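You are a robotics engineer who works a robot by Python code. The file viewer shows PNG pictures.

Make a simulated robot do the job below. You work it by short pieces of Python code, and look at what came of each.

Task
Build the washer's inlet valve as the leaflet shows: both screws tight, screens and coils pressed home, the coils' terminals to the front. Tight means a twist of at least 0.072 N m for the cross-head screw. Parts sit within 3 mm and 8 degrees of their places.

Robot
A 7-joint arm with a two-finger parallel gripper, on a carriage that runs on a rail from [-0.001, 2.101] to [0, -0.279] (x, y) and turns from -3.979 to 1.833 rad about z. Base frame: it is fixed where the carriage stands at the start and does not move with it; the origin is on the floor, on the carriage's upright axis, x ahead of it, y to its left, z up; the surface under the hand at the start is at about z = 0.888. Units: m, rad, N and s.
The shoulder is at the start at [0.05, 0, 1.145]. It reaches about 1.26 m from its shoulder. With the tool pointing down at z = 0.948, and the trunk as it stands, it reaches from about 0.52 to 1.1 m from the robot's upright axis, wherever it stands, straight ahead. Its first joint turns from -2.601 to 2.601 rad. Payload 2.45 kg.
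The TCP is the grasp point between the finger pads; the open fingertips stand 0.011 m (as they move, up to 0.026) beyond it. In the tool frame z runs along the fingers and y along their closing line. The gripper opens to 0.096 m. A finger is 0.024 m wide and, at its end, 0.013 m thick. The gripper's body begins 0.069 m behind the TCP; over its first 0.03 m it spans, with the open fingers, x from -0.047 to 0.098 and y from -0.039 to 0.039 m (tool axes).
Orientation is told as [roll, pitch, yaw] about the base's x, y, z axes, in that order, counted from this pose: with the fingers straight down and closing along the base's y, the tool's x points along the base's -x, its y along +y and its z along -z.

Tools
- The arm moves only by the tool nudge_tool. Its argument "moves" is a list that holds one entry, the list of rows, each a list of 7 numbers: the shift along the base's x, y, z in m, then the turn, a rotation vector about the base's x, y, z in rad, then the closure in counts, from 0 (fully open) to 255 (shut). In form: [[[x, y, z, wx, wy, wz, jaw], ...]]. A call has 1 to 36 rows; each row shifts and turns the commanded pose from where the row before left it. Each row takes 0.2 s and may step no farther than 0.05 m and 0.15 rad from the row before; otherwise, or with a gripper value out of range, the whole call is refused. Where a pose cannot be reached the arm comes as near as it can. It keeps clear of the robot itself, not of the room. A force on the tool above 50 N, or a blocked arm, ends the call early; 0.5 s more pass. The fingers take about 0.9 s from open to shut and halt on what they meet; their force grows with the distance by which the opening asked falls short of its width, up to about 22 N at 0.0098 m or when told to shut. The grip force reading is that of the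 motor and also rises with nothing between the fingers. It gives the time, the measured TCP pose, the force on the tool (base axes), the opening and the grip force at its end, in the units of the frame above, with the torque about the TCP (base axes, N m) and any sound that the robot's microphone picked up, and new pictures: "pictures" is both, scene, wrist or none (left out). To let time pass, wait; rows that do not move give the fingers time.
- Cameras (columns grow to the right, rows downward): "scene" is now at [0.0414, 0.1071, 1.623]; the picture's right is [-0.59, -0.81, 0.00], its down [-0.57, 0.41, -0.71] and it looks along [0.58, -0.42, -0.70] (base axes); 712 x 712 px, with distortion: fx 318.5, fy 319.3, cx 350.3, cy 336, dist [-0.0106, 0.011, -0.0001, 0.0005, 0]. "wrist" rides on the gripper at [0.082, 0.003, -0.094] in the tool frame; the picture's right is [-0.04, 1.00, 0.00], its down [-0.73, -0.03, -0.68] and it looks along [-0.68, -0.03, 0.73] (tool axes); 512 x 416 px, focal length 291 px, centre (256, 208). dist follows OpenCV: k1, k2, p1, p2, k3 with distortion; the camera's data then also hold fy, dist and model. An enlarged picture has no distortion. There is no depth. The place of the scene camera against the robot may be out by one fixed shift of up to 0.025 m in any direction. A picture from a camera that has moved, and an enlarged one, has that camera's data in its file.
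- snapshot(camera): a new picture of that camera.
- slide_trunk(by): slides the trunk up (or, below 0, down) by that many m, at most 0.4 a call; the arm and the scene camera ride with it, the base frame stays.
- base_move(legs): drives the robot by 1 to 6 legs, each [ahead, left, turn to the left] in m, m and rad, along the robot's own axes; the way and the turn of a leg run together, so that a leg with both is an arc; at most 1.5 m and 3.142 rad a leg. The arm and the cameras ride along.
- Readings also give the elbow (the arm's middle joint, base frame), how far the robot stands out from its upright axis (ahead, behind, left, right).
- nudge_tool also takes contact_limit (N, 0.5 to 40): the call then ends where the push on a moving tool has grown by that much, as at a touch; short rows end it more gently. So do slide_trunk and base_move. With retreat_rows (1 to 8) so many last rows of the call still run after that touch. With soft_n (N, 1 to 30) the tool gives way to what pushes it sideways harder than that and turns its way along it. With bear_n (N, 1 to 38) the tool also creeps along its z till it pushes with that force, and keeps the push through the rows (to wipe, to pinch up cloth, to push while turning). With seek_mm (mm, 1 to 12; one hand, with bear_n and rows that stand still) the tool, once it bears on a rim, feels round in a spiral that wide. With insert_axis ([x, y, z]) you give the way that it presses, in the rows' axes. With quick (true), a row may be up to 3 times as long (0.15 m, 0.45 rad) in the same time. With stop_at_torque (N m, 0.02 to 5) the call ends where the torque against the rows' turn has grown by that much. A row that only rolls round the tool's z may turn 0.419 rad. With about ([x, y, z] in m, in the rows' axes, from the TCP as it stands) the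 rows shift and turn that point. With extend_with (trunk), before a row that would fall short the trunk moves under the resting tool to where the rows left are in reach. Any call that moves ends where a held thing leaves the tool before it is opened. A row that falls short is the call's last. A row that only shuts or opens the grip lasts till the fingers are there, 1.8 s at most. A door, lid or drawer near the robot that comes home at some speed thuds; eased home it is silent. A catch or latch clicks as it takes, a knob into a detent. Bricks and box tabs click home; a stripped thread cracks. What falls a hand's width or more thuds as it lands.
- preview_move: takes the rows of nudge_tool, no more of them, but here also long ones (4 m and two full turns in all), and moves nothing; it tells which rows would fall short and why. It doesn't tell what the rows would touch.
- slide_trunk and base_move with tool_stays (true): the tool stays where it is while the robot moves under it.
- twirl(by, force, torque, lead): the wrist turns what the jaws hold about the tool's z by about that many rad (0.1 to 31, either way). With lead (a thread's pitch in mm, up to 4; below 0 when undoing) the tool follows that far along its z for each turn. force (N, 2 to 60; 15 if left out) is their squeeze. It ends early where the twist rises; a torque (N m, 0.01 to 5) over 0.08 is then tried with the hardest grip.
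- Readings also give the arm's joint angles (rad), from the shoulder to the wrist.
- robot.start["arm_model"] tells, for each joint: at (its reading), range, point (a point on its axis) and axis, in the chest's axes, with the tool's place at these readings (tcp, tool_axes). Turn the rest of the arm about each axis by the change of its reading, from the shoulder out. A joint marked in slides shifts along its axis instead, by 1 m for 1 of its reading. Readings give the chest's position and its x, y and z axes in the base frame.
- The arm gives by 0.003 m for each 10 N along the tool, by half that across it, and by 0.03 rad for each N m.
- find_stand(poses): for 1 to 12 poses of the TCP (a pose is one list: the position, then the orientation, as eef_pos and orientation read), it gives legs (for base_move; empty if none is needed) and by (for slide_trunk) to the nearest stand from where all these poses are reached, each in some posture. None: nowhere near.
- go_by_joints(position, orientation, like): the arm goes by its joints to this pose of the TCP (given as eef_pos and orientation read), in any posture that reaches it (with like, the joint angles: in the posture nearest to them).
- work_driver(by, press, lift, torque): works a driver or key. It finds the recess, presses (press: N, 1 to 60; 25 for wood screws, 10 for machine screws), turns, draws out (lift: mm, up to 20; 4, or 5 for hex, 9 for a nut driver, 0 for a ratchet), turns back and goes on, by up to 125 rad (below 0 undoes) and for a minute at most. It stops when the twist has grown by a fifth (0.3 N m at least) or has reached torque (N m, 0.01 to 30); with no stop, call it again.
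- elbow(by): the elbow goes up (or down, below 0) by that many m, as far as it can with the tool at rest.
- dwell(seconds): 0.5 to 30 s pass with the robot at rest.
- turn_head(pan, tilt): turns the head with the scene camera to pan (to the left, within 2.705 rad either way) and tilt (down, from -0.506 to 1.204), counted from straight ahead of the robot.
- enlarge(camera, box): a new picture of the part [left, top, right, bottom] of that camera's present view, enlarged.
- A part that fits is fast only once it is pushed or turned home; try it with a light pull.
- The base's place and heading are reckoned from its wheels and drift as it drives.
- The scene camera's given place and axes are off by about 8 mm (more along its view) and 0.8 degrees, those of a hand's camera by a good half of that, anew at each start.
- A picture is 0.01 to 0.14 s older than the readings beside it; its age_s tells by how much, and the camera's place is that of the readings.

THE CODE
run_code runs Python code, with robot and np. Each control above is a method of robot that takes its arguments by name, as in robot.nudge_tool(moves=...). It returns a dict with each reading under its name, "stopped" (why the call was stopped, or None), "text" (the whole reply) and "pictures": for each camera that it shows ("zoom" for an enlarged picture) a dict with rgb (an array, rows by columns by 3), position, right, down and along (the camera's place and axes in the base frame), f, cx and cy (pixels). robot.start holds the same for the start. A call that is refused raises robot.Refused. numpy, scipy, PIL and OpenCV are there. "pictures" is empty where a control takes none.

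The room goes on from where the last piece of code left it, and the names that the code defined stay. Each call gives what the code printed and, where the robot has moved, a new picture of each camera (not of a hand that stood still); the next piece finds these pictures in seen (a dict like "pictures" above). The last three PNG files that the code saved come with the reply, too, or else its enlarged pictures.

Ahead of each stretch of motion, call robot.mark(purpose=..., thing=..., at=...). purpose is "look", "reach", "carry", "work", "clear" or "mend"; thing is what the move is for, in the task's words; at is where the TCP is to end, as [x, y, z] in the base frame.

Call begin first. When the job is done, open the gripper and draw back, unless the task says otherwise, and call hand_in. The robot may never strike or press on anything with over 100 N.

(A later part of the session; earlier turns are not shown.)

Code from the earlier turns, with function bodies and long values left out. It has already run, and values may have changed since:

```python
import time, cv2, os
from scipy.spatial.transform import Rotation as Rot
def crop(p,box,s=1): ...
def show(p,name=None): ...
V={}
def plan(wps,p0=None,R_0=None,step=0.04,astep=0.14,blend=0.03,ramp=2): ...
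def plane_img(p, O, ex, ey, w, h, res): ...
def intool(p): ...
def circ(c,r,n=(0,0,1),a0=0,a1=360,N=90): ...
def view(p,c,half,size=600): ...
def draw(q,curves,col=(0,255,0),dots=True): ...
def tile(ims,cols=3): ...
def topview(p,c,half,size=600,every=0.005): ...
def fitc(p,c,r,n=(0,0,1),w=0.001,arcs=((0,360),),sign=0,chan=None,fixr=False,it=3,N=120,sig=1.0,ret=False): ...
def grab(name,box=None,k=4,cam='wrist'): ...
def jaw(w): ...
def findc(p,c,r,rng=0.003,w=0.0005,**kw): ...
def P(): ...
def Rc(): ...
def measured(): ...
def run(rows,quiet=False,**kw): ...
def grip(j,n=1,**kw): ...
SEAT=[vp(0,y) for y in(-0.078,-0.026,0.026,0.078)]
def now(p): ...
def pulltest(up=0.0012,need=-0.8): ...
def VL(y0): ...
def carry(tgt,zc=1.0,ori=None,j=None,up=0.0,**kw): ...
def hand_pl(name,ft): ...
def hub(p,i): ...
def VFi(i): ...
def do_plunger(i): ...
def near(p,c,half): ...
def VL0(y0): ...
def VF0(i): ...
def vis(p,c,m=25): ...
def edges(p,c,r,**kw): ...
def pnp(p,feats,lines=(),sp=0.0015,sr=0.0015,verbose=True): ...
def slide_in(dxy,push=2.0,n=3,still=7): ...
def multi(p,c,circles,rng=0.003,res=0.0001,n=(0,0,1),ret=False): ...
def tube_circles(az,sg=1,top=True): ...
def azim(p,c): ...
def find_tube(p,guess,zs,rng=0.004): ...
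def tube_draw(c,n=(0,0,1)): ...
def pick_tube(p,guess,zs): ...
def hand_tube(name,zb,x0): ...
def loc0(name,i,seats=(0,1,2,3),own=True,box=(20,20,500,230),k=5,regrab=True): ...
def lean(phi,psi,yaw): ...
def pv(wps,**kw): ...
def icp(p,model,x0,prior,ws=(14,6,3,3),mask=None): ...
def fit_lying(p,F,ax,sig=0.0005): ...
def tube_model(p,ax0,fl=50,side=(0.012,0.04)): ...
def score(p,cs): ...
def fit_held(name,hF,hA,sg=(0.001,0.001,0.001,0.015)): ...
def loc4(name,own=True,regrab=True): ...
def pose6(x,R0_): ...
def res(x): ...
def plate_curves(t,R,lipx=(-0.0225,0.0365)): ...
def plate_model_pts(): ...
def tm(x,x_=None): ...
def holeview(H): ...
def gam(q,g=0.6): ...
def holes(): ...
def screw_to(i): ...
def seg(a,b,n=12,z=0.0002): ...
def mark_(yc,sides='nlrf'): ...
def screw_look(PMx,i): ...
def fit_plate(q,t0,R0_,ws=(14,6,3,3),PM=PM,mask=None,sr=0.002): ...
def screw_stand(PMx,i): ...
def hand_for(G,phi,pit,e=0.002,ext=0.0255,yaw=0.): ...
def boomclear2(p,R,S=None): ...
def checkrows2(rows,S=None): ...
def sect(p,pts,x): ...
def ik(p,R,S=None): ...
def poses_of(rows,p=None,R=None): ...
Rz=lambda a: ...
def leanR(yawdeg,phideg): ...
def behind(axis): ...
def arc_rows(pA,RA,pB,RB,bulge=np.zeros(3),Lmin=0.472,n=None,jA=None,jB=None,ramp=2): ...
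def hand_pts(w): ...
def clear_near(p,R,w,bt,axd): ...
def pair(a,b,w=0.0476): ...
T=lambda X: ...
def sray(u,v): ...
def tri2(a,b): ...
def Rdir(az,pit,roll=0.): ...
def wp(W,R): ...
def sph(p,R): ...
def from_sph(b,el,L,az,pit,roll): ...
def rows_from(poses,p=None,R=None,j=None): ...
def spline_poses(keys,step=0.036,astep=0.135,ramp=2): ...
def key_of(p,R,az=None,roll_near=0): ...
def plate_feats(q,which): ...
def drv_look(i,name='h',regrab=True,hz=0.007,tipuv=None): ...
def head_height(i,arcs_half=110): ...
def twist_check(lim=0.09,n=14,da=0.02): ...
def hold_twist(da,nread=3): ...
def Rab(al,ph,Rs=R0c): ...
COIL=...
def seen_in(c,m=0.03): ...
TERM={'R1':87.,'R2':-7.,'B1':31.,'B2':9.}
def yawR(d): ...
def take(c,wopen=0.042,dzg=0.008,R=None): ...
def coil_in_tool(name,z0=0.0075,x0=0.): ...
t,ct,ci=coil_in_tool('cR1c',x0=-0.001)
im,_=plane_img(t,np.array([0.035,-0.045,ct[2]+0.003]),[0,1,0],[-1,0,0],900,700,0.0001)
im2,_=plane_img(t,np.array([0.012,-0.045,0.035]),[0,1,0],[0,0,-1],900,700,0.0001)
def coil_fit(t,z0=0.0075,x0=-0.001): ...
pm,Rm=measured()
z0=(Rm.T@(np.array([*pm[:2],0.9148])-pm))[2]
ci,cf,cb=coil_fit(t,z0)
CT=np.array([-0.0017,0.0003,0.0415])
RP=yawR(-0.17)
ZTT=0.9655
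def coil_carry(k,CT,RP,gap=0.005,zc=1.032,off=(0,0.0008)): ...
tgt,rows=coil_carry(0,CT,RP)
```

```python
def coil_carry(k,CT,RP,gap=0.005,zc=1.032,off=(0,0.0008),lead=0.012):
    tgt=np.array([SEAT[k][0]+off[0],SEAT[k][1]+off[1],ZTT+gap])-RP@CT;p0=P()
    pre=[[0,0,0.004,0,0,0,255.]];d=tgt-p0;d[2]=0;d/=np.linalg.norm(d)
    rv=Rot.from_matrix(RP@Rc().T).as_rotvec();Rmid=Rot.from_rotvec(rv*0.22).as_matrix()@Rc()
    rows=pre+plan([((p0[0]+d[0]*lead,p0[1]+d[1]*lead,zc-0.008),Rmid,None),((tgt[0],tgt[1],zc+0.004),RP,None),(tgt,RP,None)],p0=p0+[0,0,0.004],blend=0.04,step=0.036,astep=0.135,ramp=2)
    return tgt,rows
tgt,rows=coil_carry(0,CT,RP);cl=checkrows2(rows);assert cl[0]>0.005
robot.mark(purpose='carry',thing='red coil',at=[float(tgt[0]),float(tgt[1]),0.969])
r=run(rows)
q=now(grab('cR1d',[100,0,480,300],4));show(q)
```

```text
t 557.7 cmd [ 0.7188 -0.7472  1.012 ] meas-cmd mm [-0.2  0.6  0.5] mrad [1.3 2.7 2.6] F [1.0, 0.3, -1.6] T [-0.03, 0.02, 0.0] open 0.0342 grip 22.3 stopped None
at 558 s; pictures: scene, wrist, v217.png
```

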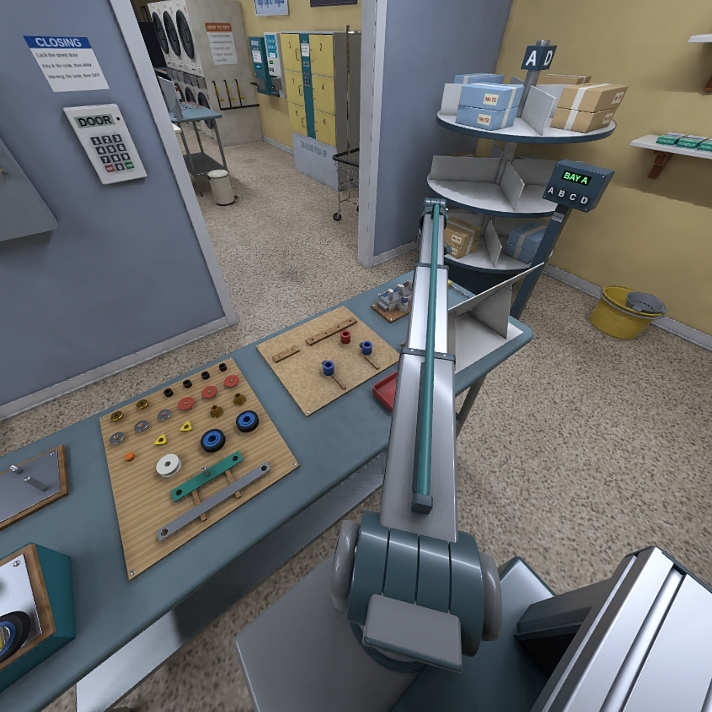

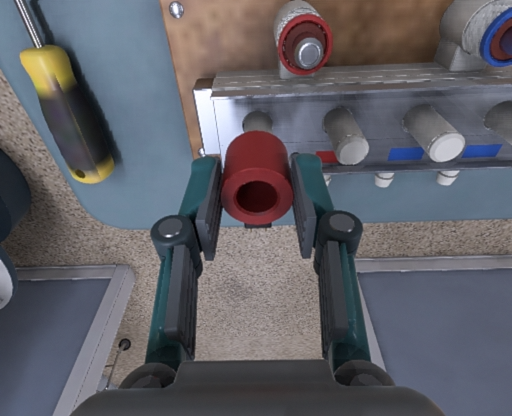

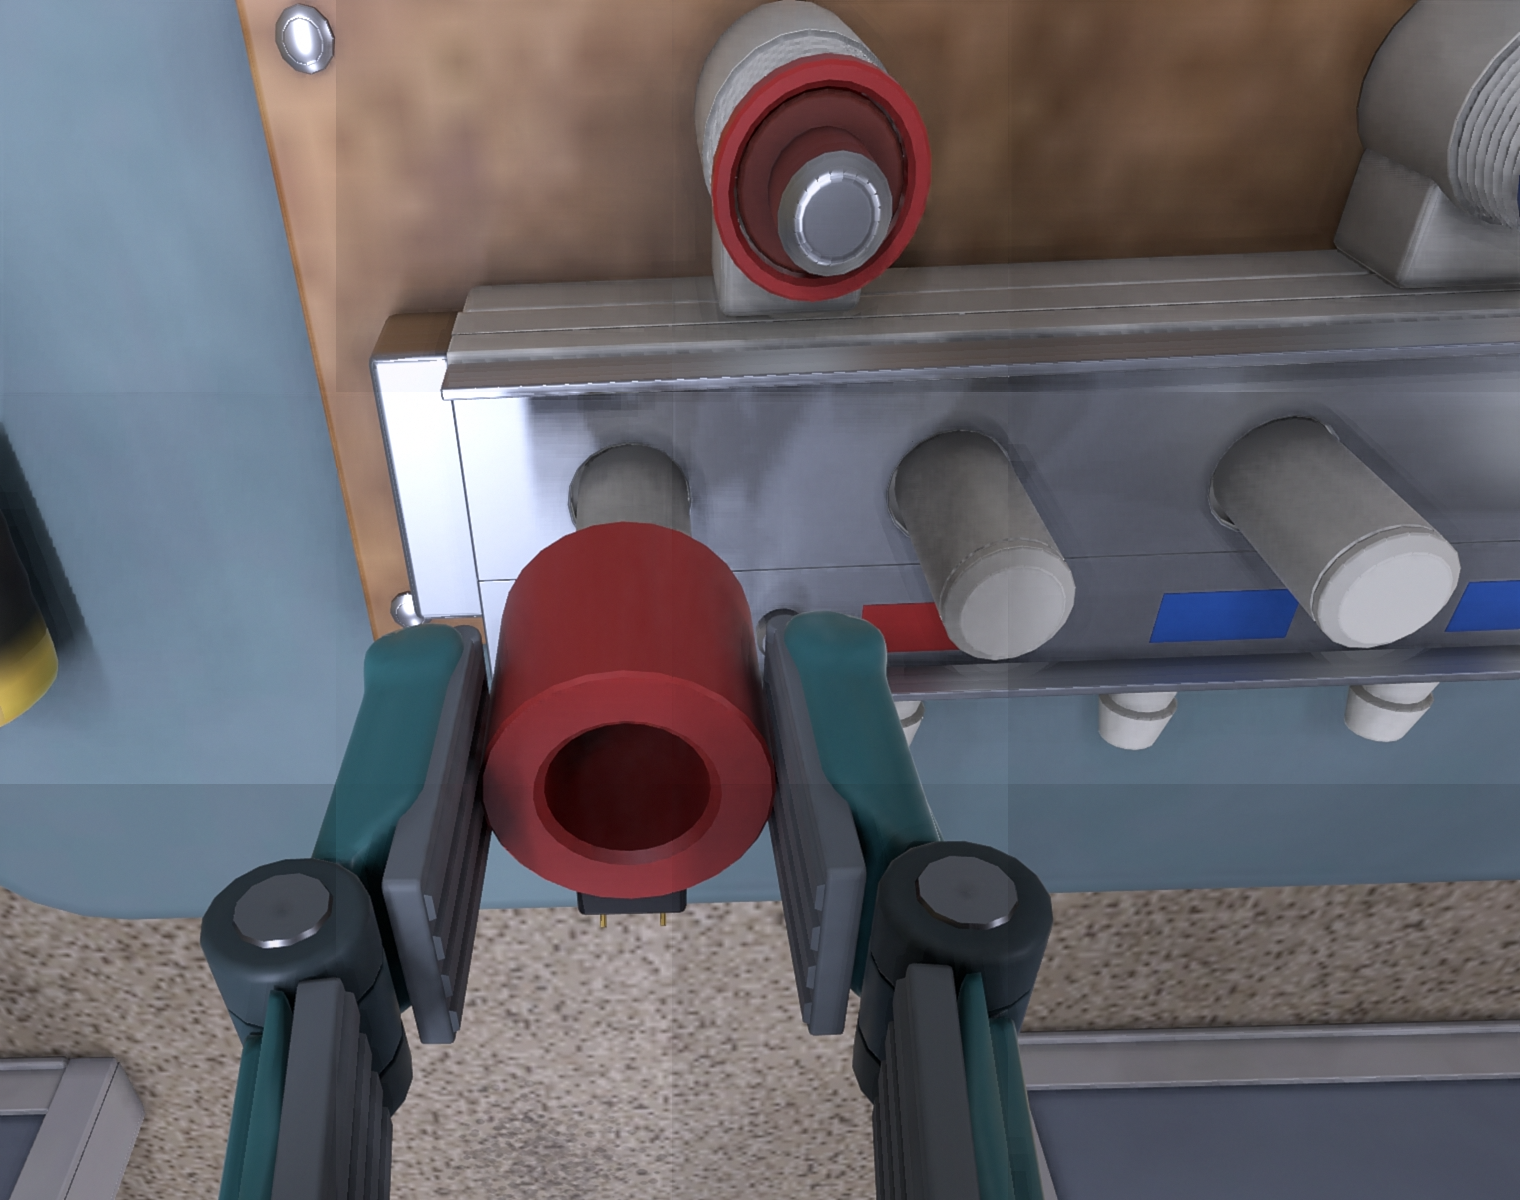

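```python
def tube_model(q,c,top=True,zb=0.038):
    """outline pieces of a tube whose top centre is c"""
    e=c-q['position'];a=np.degrees(np.arctan2(e[1],e[0]));d=np.hypot(e[0],e[1]);b=np.degrees(np.arccos(0.009/d));F=[]
    for s in (-1,1):
        an=np.radians(a+180+s*b);u=0.009*np.array([np.cos(an),np.sin(an),0])
        F.append(np.array([c+u-[0,0,z] for z in (np.linspace(0.007,0.030,16) if top else np.linspace(0.024,0.034,10))]))
    if top: F.append(circ(c,0.0072,N=40))
    return F
pm,Rm=measured();cb_=pm+Rm@CT;print('coil bottom',cb_)
cs={}
for k in (1,2):
    c,r_,qq=findc(q,np.r_[SEAT[k][:2],ZTT],0.0072,rng=0.003,w=0.0005);cs[k]=c;print(k,c,r_,qq)
def model(x,x_=None):
    F=[];u=np.array([np.sin(x[3]),np.cos(x[3]),0])
    F+=tube_model(q,x[:3],False)
    for k in (1,2): F+=tube_model(q,x[:3]+u*0.052*k)
    return F
x0=np.r_[2*cs[1]-cs[2],0.003]
x,e=icp(q,model,x0,lambda y:(y-x0)/0.02,ws=(8,4,3,3));print(x,e,(x[:3]-cb_)*1e3)
show(crop(draw(q,model(x)),[450,350,1500,750],1.8))
```

```text
coil bottom [ 0.7202 -0.7463  0.971 ]
1 [ 0.7226 -0.6924  0.9655] 0.007293758832966163 0.8
2 [ 0.7226 -0.6403  0.9655] 0.007232312332512148 0.8916666666666667
[ 0.7211 -0.7452  0.9669  0.0069] 0.41820759796166795 [ 0.9522  1.0161 -4.0803]
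at 558 s; pictures: v218.png
```

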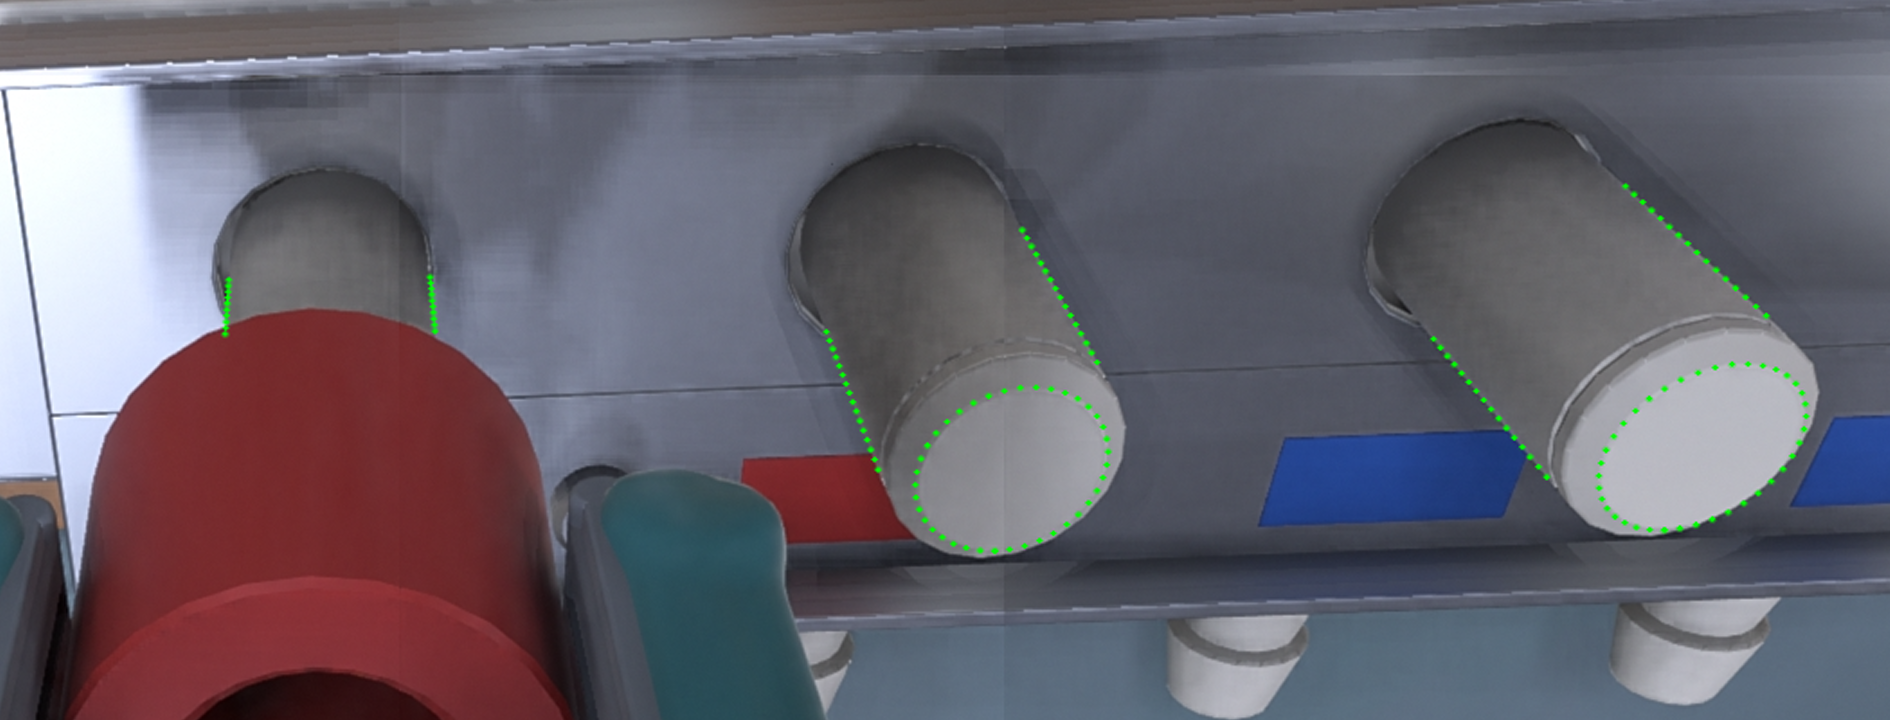

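```python
robot.mark(purpose='work',thing='red coil',at=[0.7202,-0.7462,0.969])
j=255.
rows=[[0.0013,0.0010,-0.001,0,0,0,j],[0,0,-0.002,0,0,0,j],[0,0,-0.002,0,0,0,j],[0,0,-0.003,0,0,0,j]]+[[0,0,-0.004,0,0,0,j]]*7+[[0,0,-0.002,0,0,0,j]]*5
r=run(rows,contact_limit=4);print(r['text'][-400:]);pm,Rm=measured();print(pm+Rm@CT)
```

```text
t 561.6 cmd [ 0.7203 -0.7461  0.9692] meas-cmd mm [0. 0. 0.] mrad [0. 0. 0.] F [0.3, -1.8, -0.6] T [-0.03, -0.07, 0.03] open 0.0342 grip 22.0 stopped stopped in row 16: the force on the tool changed by as much as was asked; the commanded pose now lies on the row's line, as far along as the tool got
   heard: snap | stopped in row 16: the force on the tool changed by as much as was asked; the commanded pose now lies on the row's line, as far along as the tool got

robot x, y, heading: [-0.0004, 0.0008, 0.001]
stands out: [0.773, 0.218, 2.311, 0.799]
chest position: [0.0009, 0.0015, 1.2023]
chest axes: [[1.0, 0.0, -0.0001], [0.0, 1.0, 0.0002], [0.0001, -0.0002, 1.0]]
head pan, tilt: [-0.628, 0.778]
heard: snap
stopped in row 16: the force on the tool changed by as much as was asked; the commanded pose now lies on the row's line, as far along as the tool got
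[ 0.722  -0.7458  0.9277]
at 562 s; pictures: scene, wrist
```

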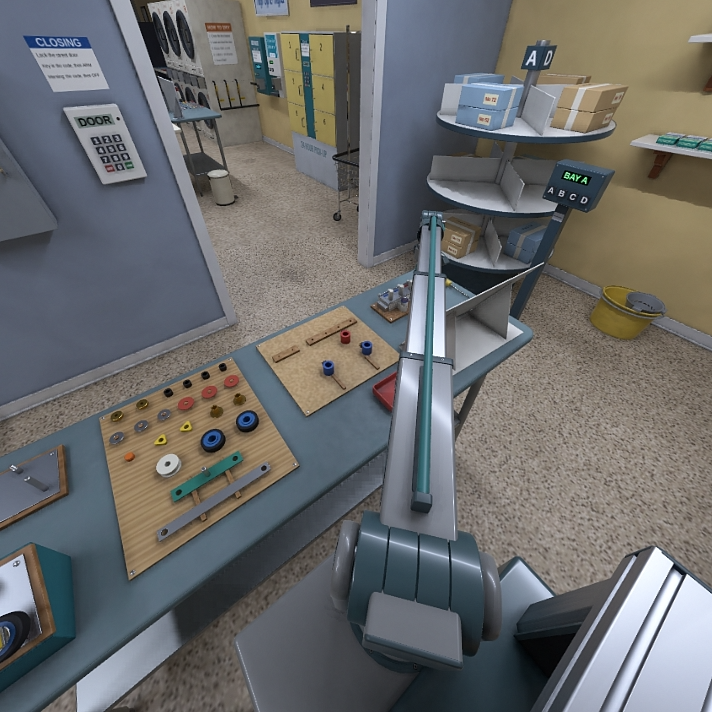

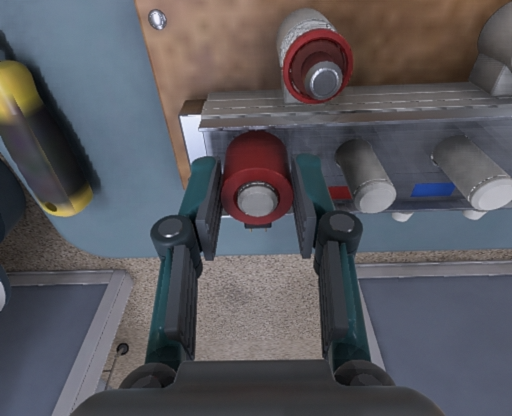

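```python
def coil_state(name,z0=0.0075):
    grab(name,[150,100,370,260],5);t=intool(V[name])
    cf,rf,qf=fitc(t,np.array([CT[0],CT[1],z0+0.0005]),0.017,w=0.0015,arcs=((125,235),),fixr=True)
    cb,rb,qb=fitc(t,np.array([CT[0],CT[1],z0+0.0335]),0.017,w=0.0015,arcs=((0,70),(290,360)),fixr=True)
    c,r_,qq=findc(t,np.array([CT[0],CT[1],z0-0.004]),0.0072,rng=0.003,w=0.0005)
    # height of the tube top over the coil top, taking both as coaxial
    e=c-t['position'];s=(cf[0]-t['position'][0])/e[0];ctop=t['position']+e*s
    print('far',(cf*1e3).round(2),'bottom',(cb*1e3).round(2),'tube',(c*1e3).round(2),round(r_*1e3,2),round(qq,2),'sticks out mm',round((z0-ctop[2])*1e3,2))
    return draw(t,[circ(c,r_,N=40),circ(cf,0.017,a0=125,a1=235,N=30),circ(cb,0.017,a0=-70,a1=70,N=40)])
show(coil_state('cR1e'))
```

```text
far [-1.59  0.27  8.  ] bottom [-1.83  0.27 41.  ] tube [-1.8   0.69  3.5 ] 7.03 0.85 sticks out mm 4.23
at 562 s; pictures: v219.png
```

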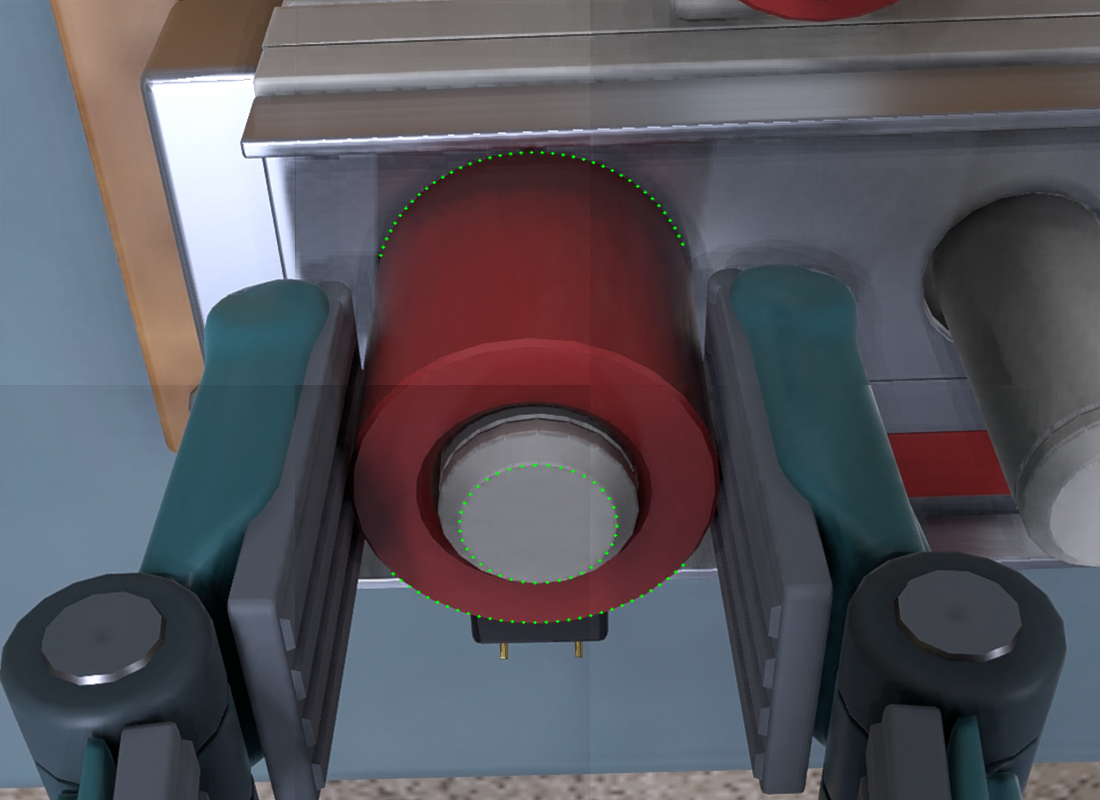

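```python
print(pulltest(0.0012))
```

```text
t 562.7 cmd [ 0.7203 -0.7461  0.9704] meas-cmd mm [-0.  -0.  -1.2] mrad [-0.  -0.1  0. ] F [0.9, -1.4, -2.9] T [0.01, -0.03, -0.03] open 0.0342 grip 22.2 stopped None
   mean force: [1.61, -2.26, -3.86]
pull -3.86 rise 8.679716362536283e-06
True
at 563 s; pictures: scene, wrist
```

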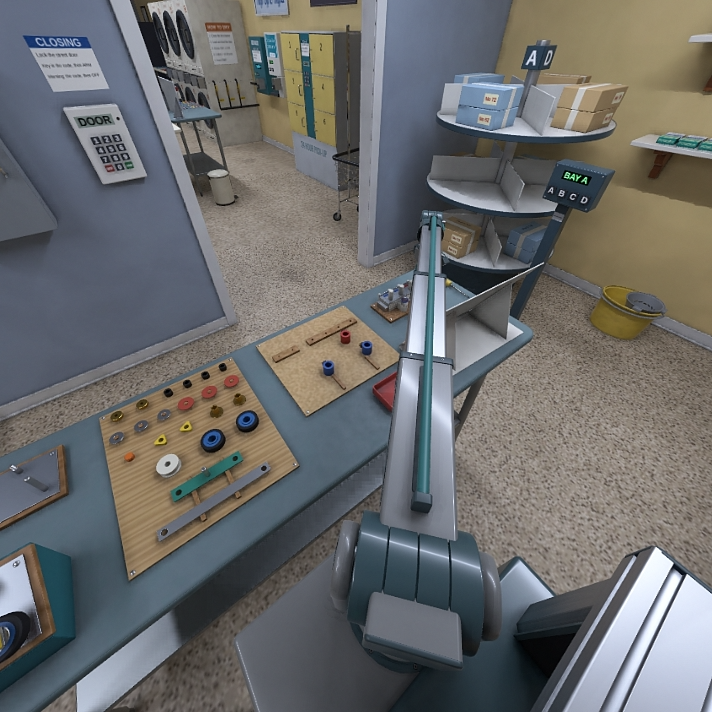

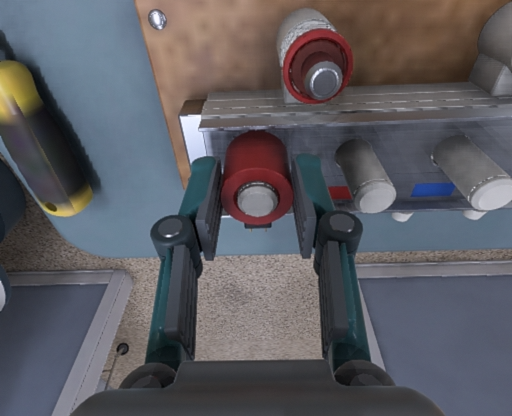

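```python
def release(w=0.039):
    return run([[0,0,0,0,0,0,jaw(w)]],quiet=True)
def to_coil(n,zc=1.02):
    p0=P();hv=COIL[n]+[0,0,0.045];Ry=yawR(TERM[n])
    rows=plan([((p0[0],p0[1],zc),None,None),((hv[0],hv[1],zc-0.005),Ry,jaw(0.052)),(hv,Ry,None)],blend=0.022,step=0.04,ramp=2)
    return rows
robot.mark(purpose='clear',thing='red coil',at=[float(P()[0]),float(P()[1]),1.02])
release()
rows=to_coil('R2');cl=checkrows2(rows);print(cl,len(rows));assert cl[0]>0.005
for p,R in poses_of(rows)[:6]: print(p.round(4))
robot.mark(purpose='reach',thing='red coil',at=[float(x) for x in COIL['R2']+[0,0,0.008]])
r=run(rows)
def look_coil(n,name):
    q=now(grab(name,[170,60,350,220],5))
    ci,ri,qi=findc(q,COIL[n],0.01075,rng=0.004,w=0.0005);c,r_,qq=fitc(q,ci,0.0169,w=0.001);print(ci,ri,qi,c,r_,qq,measured()[0])
    show(tile([view(draw(q,[circ(ci,ri),circ(ci-[0,0,0.0335],0.017)]),c-[0,0,0.01],0.035,800),topview(q,c-[0,0,0.003],0.04,800,0.01)],2))
    return q,ci
q,c=look_coil('R2','cR2')
```

```text
(np.float64(0.0269), np.float64(1.0032), np.float64(0.7119)) 15
[ 0.7203 -0.7461  0.9832]
[ 0.7201 -0.7448  1.0075]
[ 0.7171 -0.7189  1.0197]
[ 0.7125 -0.6807  1.0192]
[ 0.708  -0.6425  1.0187]
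[ 0.7034 -0.6042  1.0182]
t 567.4 cmd [ 0.6727 -0.3453  0.9678] meas-cmd mm [-0.6  0.7  0.2] mrad [-0.8  2.3 -1.8] F [0.2, -0.5, -0.1] T [0.01, 0.0, -0.03] open 0.0517 grip 0.1 stopped None
[ 0.6724 -0.3441  0.9228] 0.010713529973872286 1.0 [ 0.6721 -0.3441  0.9228] 0.01681174348564248 0.9833333333333333 [ 0.6721 -0.3446  0.968 ]
at 567 s; pictures: scene, wrist, v220.png
```

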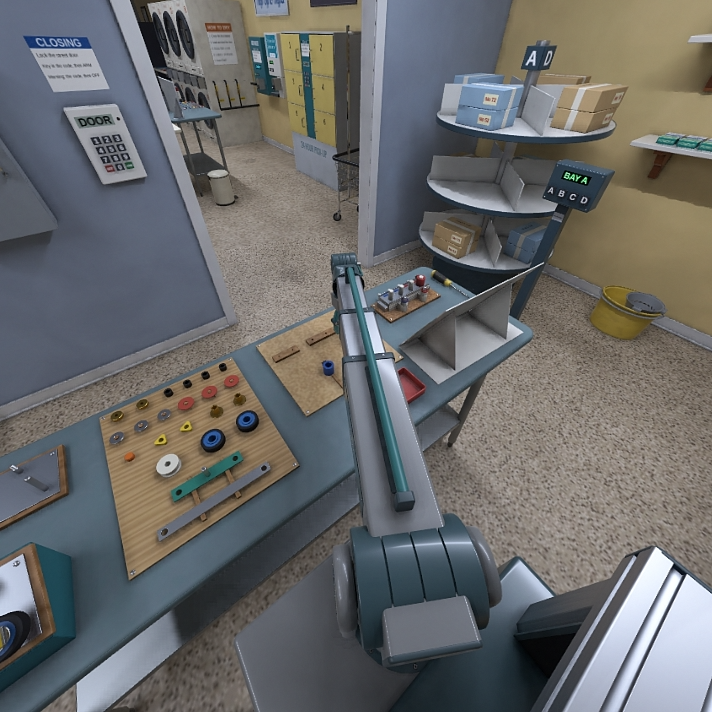

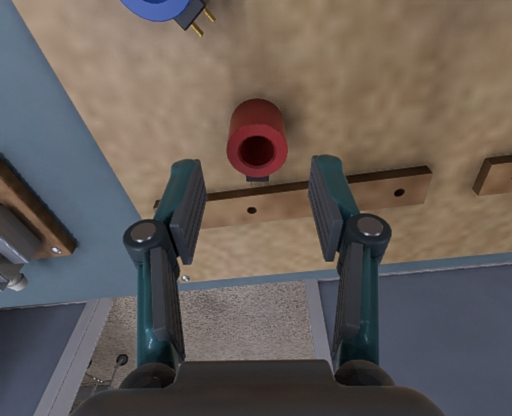

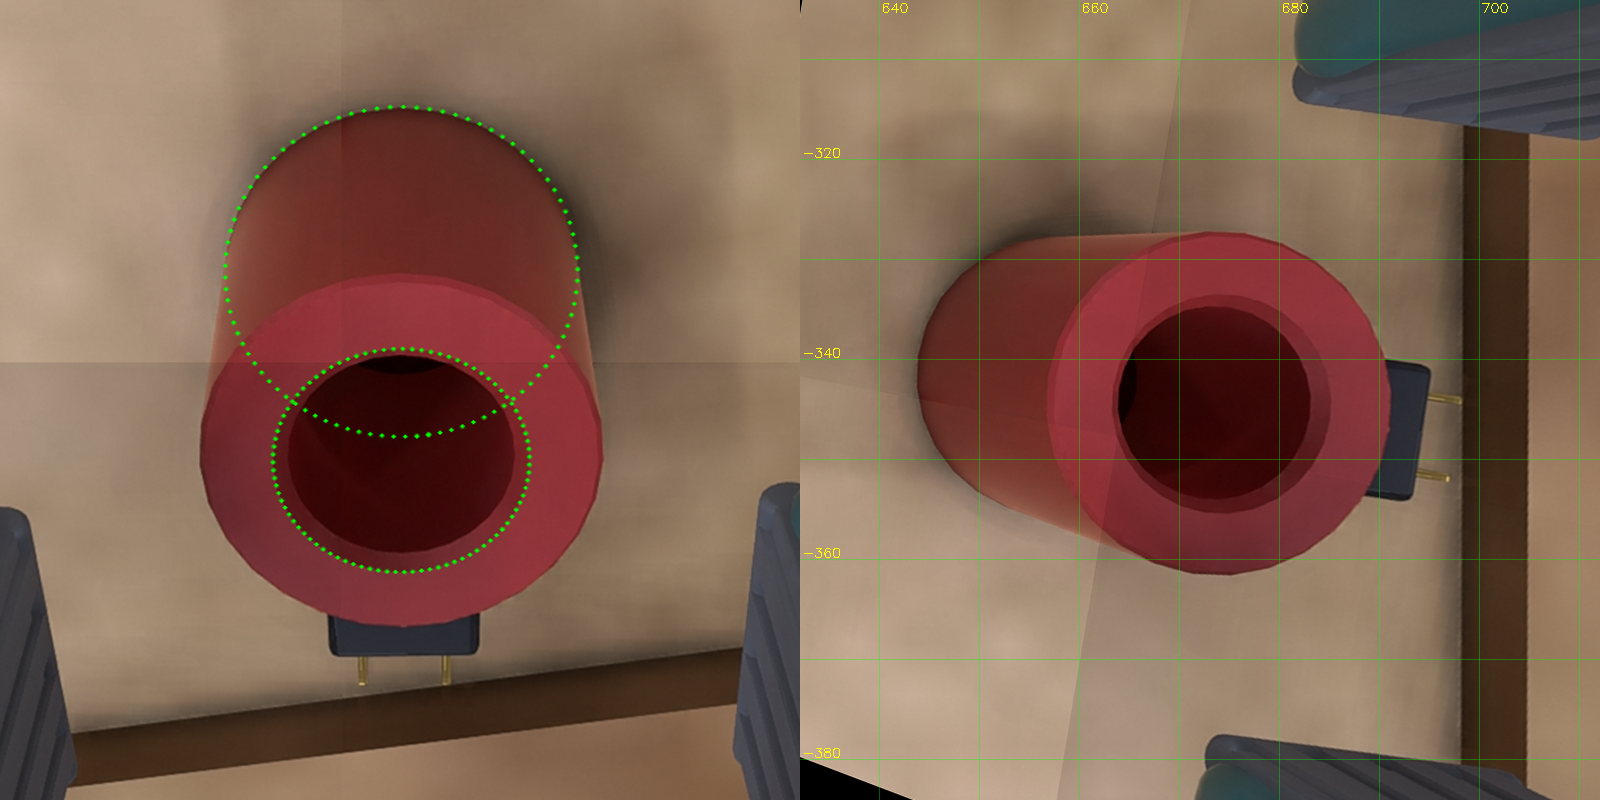

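```python
def take2(c,yaw,name):
    r=take(c,R=yawR(yaw))
    q=now(grab(name,[190,110,330,250],5));ci,ri,qi=findc(q,c,0.01075,rng=0.003,w=0.0005);pm,Rm=measured();d=Rm.T@(ci-pm);print('in tool',(d*1e3).round(2),qi)
    assert abs(d[1]-0.0004)<0.0012 and abs(d[0])<0.003 and not r['stopped']
    grip(255);grab(name+'g',[150,100,370,260],5);t=intool(V[name+'g']);pm,Rm=measured();z0=(Rm.T@(ci-pm))[2]
    ci,cf,cb=coil_fit(t,z0,d[0])
    show(draw(t,[circ(ci,0.01073),circ(cf,0.017,a0=125,a1=235,N=30),circ(cb,0.017,a0=-70,a1=70,N=40)]))
    return t,ci,cb
t,ci,cb=take2(c,-8.,'cR2b')
```

```text
t 569.4 cmd [ 0.6729 -0.3452  0.9306] meas-cmd mm [-0.4 -0.8  0.2] mrad [-0.8  2.7 -4.9] F [0.5, 0.4, 0.7] T [-0.03, 0.01, 0.01] open 0.042 grip 0.0 stopped None
target [ 0.6723 -0.3445  0.9308] err mm [ 0.2  -1.44 -0.08]
in tool [-0.18  0.55  7.92] 0.7083333333333334
t 570.0 cmd [ 0.6729 -0.3452  0.9306] meas-cmd mm [-0.4 -0.7  0.3] mrad [-0.8  2.6 -4.9] F [1.0, 0.2, -0.4] T [0.02, -0.05, 0.01] open 0.034 grip 22.1 stopped None
   mean force: [0.05, -0.17, 0.02]
inner [-0.11  0.32  8.02] 10.74 1.0 far [-0.02  0.33  8.52] 1.0 bottom [-0.2   0.33 41.52] 1.0
at 570 s; pictures: scene, wrist, v221.png
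```

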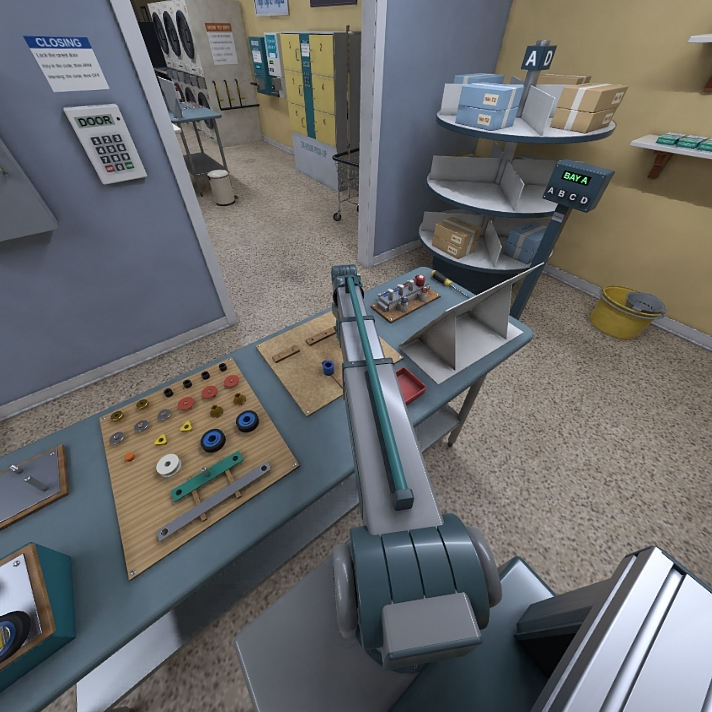

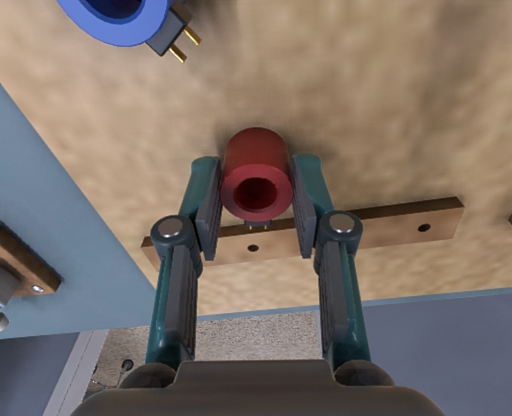

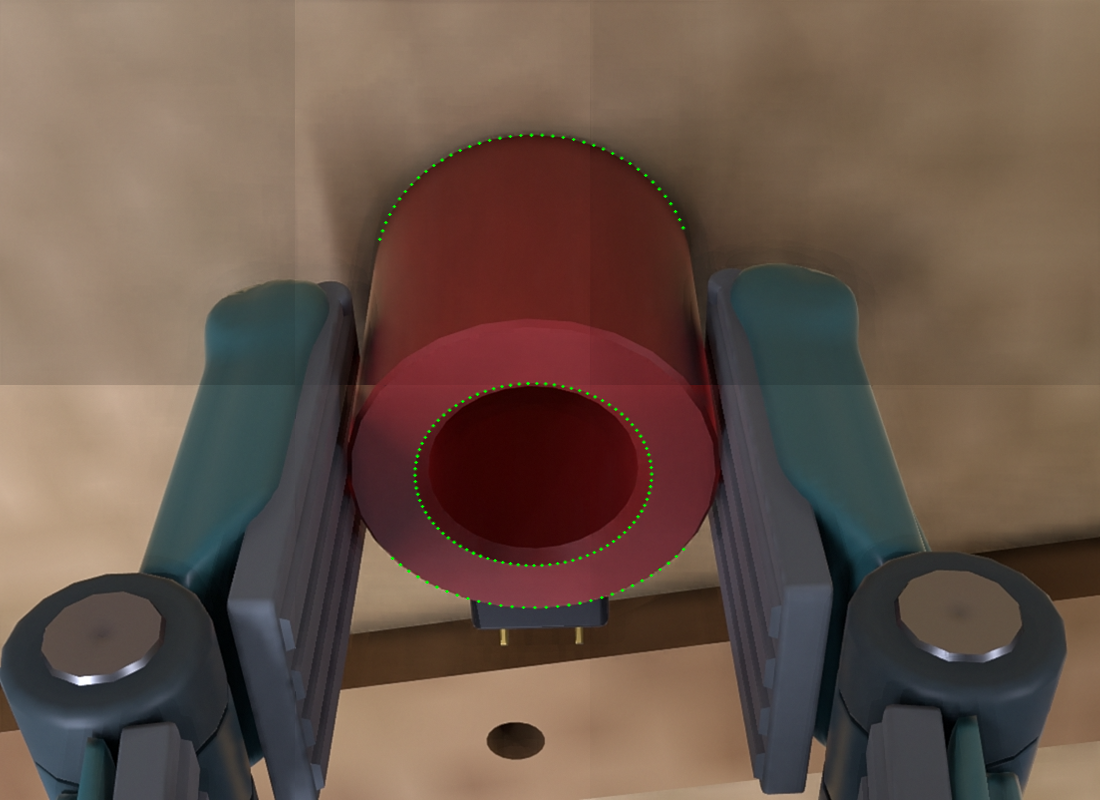

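```python
CT=np.array([-0.0001,0.0003,0.042])
tgt,rows=coil_carry(1,CT,RP,off=(0.0014,0.0013),zc=1.028);cl=checkrows2(rows);assert cl[0]>0.005
for p,R in poses_of(rows): print((p+R@CT).round(3),end=' ')
robot.mark(purpose='carry',thing='red coil',at=[float(tgt[0]),float(tgt[1]),0.9697])
r=run(rows)
def aim(name,tubes,coils,k):
    """tubes, coils: offsets in seats from seat k that are bare / carry a coil"""
    q=now(grab(name,[30,50,490,260],4));pm,Rm=measured();cb_=pm+Rm@CT;cs={}
    for d in tubes+coils:
        c,r_,qq=findc(q,np.r_[SEAT[k+d][:2]+[0.0015,0.002],0.966],0.0072,rng=0.003,w=0.0005);cs[d]=c;print(d,c,round(r_*1e3,2),round(qq,2),'-> target offset',((c-[0,0.052*d,0]-cb_)*1e3).round(2))
    def model(x,x_=None):
        u=np.array([np.sin(x[3]),np.cos(x[3]),0]);F=tube_model(q,x[:3],False)
        for d in tubes: F+=tube_model(q,x[:3]+u*0.052*d)
        for d in coils: F.append(circ(x[:3]+u*0.052*d,0.0071,N=40))
        return F
    x0=np.r_[np.mean([cs[d]-[0,0.052*d,0] for d in cs],0),0.003]
    x,e=icp(q,model,x0,lambda y:(y-x0)/np.array([0.02,0.02,0.02,0.02]),ws=(8,4,3,3));print('coil',cb_,'fit',x,round(e,2),'offset',((x[:3]-cb_)*1e3).round(2))
    show(draw(q,model(x)));return x[:3]-cb_
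d=aim('cR2d',[1,2],[-1],1)
```

```text
[ 0.673 -0.345  0.893] [ 0.673 -0.347  0.904] [ 0.674 -0.35   0.927] [ 0.675 -0.357  0.958] [ 0.677 -0.376  0.976] [ 0.682 -0.407  0.98 ] [ 0.687 -0.442  0.981] [ 0.691 -0.476  0.982] [ 0.696 -0.51   0.983] [ 0.701 -0.544  0.985] [ 0.706 -0.578  0.986] [ 0.71  -0.612  0.987] [ 0.715 -0.646  0.988] [ 0.72  -0.68   0.989] [ 0.722 -0.694  0.982] [ 0.722 -0.694  0.97 ] t 573.7 cmd [ 0.7219 -0.6947  1.0125] meas-cmd mm [0.8 1.5 0.9] mrad [ 5.1  0.8 -3.1] F [0.0, 0.6, -1.2] T [0.0, -0.02, 0.0] open 0.034 grip 22.2 stopped None
1 [ 0.7225 -0.6404  0.966 ] 7.25 0.73 -> target offset [-0.33  0.22 -5.42]
2 [ 0.7226 -0.5883  0.966 ] 7.14 0.97 -> target offset [-0.25  0.35 -5.42]
-1 [ 0.722  -0.7455  0.966 ] 7.31 0.77 -> target offset [-0.79 -0.8  -5.42]
coil [ 0.7228 -0.6926  0.9714] fit [ 0.7218 -0.6929  0.9668  0.0035] 0.49 offset [-1.04 -0.24 -4.58]
at 574 s; pictures: scene, wrist, v222.png
```

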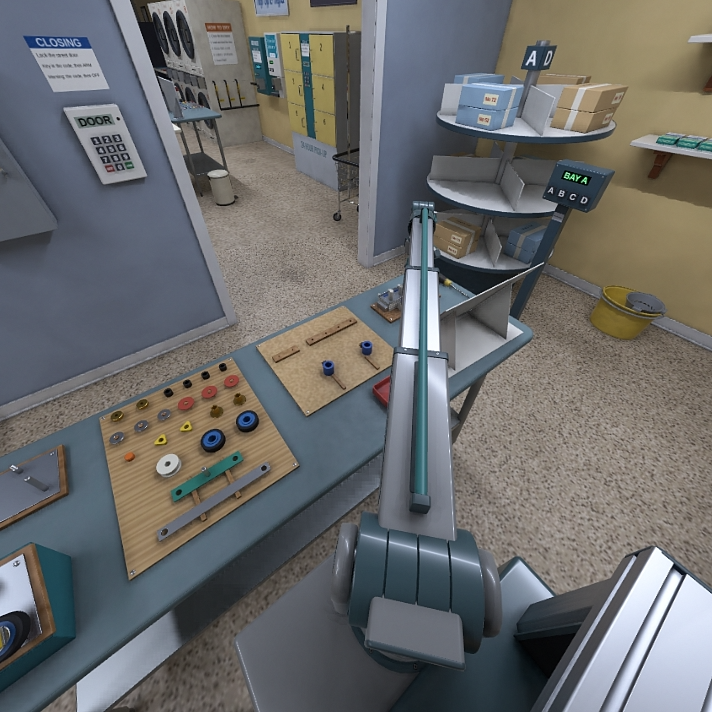

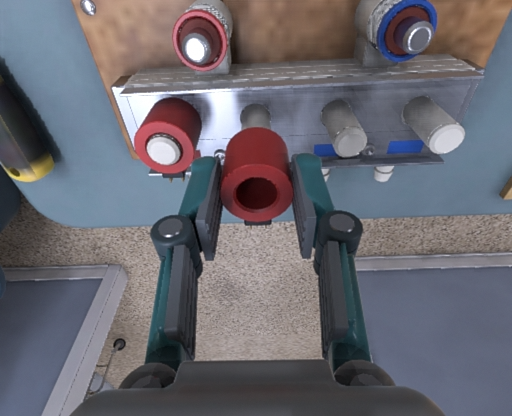

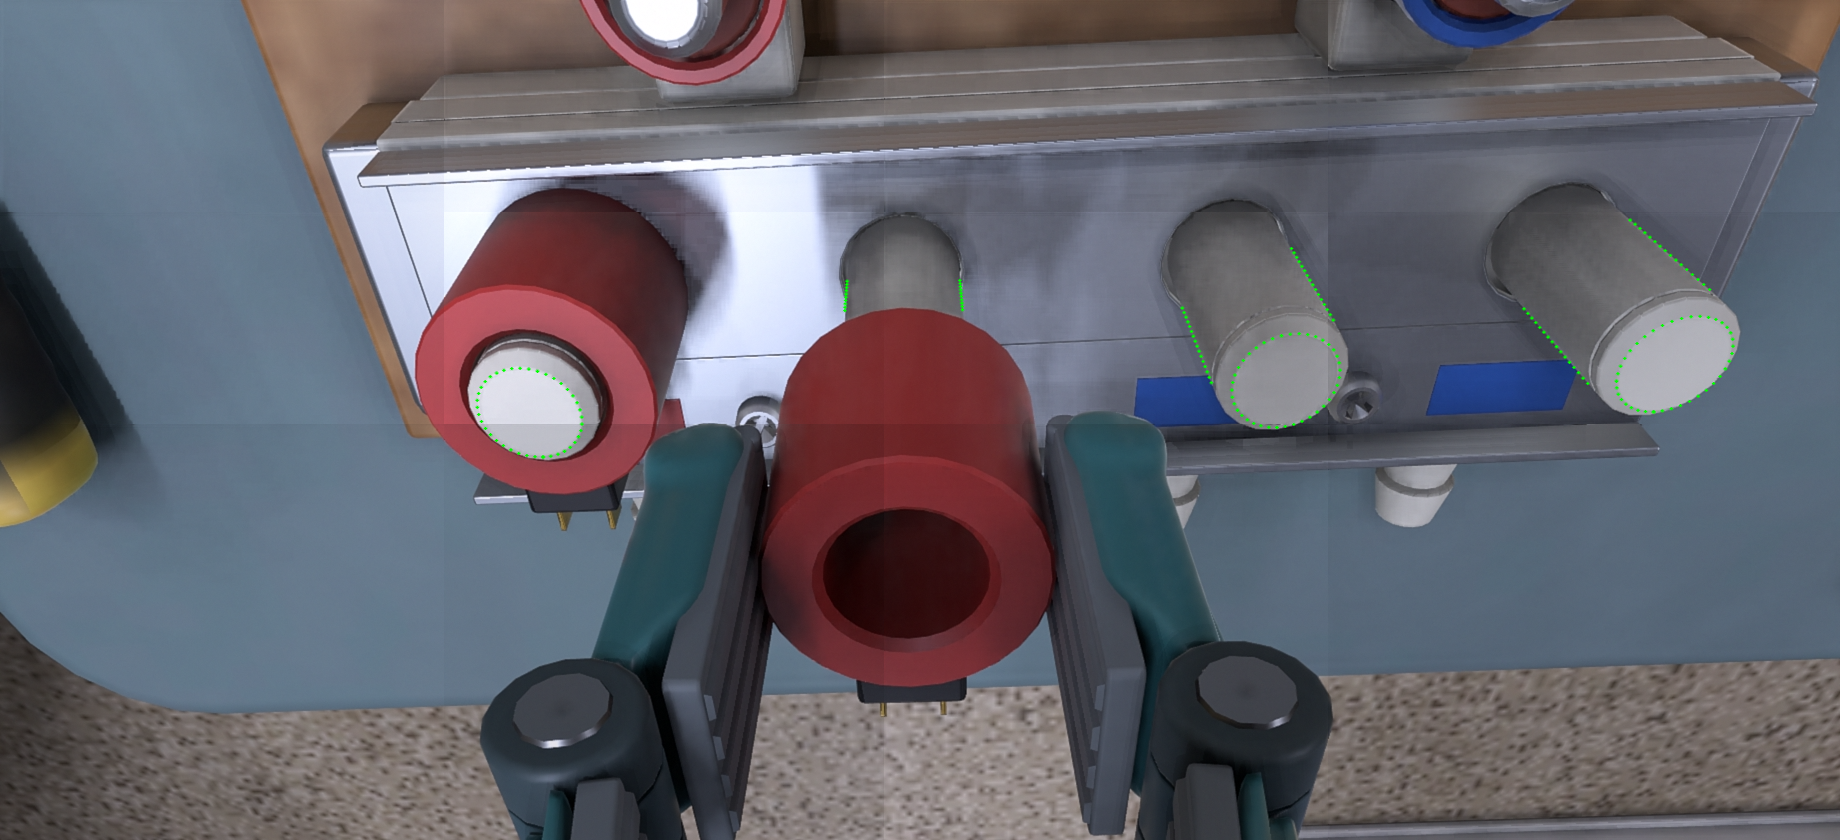

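```python
def press_coil(dx,dy,lim=4):
    j=255.
    rows=[[dx,dy,-0.001,0,0,0,j],[0,0,-0.002,0,0,0,j],[0,0,-0.002,0,0,0,j],[0,0,-0.003,0,0,0,j]]+[[0,0,-0.004,0,0,0,j]]*7+[[0,0,-0.002,0,0,0,j]]*6
    r=run(rows,contact_limit=lim);pm,Rm=measured();print('coil bottom',pm+Rm@CT);return r
robot.mark(purpose='work',thing='red coil',at=[0.7216,-0.6945,0.9697])
r=press_coil(-0.0006,-0.0004)
show(coil_state('cR2e',0.008))
```

```text
t 577.7 cmd [ 0.7224 -0.6943  0.9705] meas-cmd mm [0. 0. 0.] mrad [0. 0. 0.] F [-0.1, 0.3, -1.7] T [-0.03, -0.02, -0.01] open 0.034 grip 21.5 stopped stopped in row 17: the force on the tool changed by as much as was asked; the commanded pose now lies on the row's line, as far along as the tool got
   heard: snap | stopped in row 17: the force on the tool changed by as much as was asked; the commanded pose now lies on the row's line, as far along as the tool got
coil bottom [ 0.7224 -0.6938  0.9285]
far [-0.01  0.33  8.5 ] bottom [-0.19  0.27 41.5 ] tube [-0.2   0.69  4.  ] 7.03 0.9 sticks out mm 4.21
at 578 s; pictures: scene, wrist, v223.png
```

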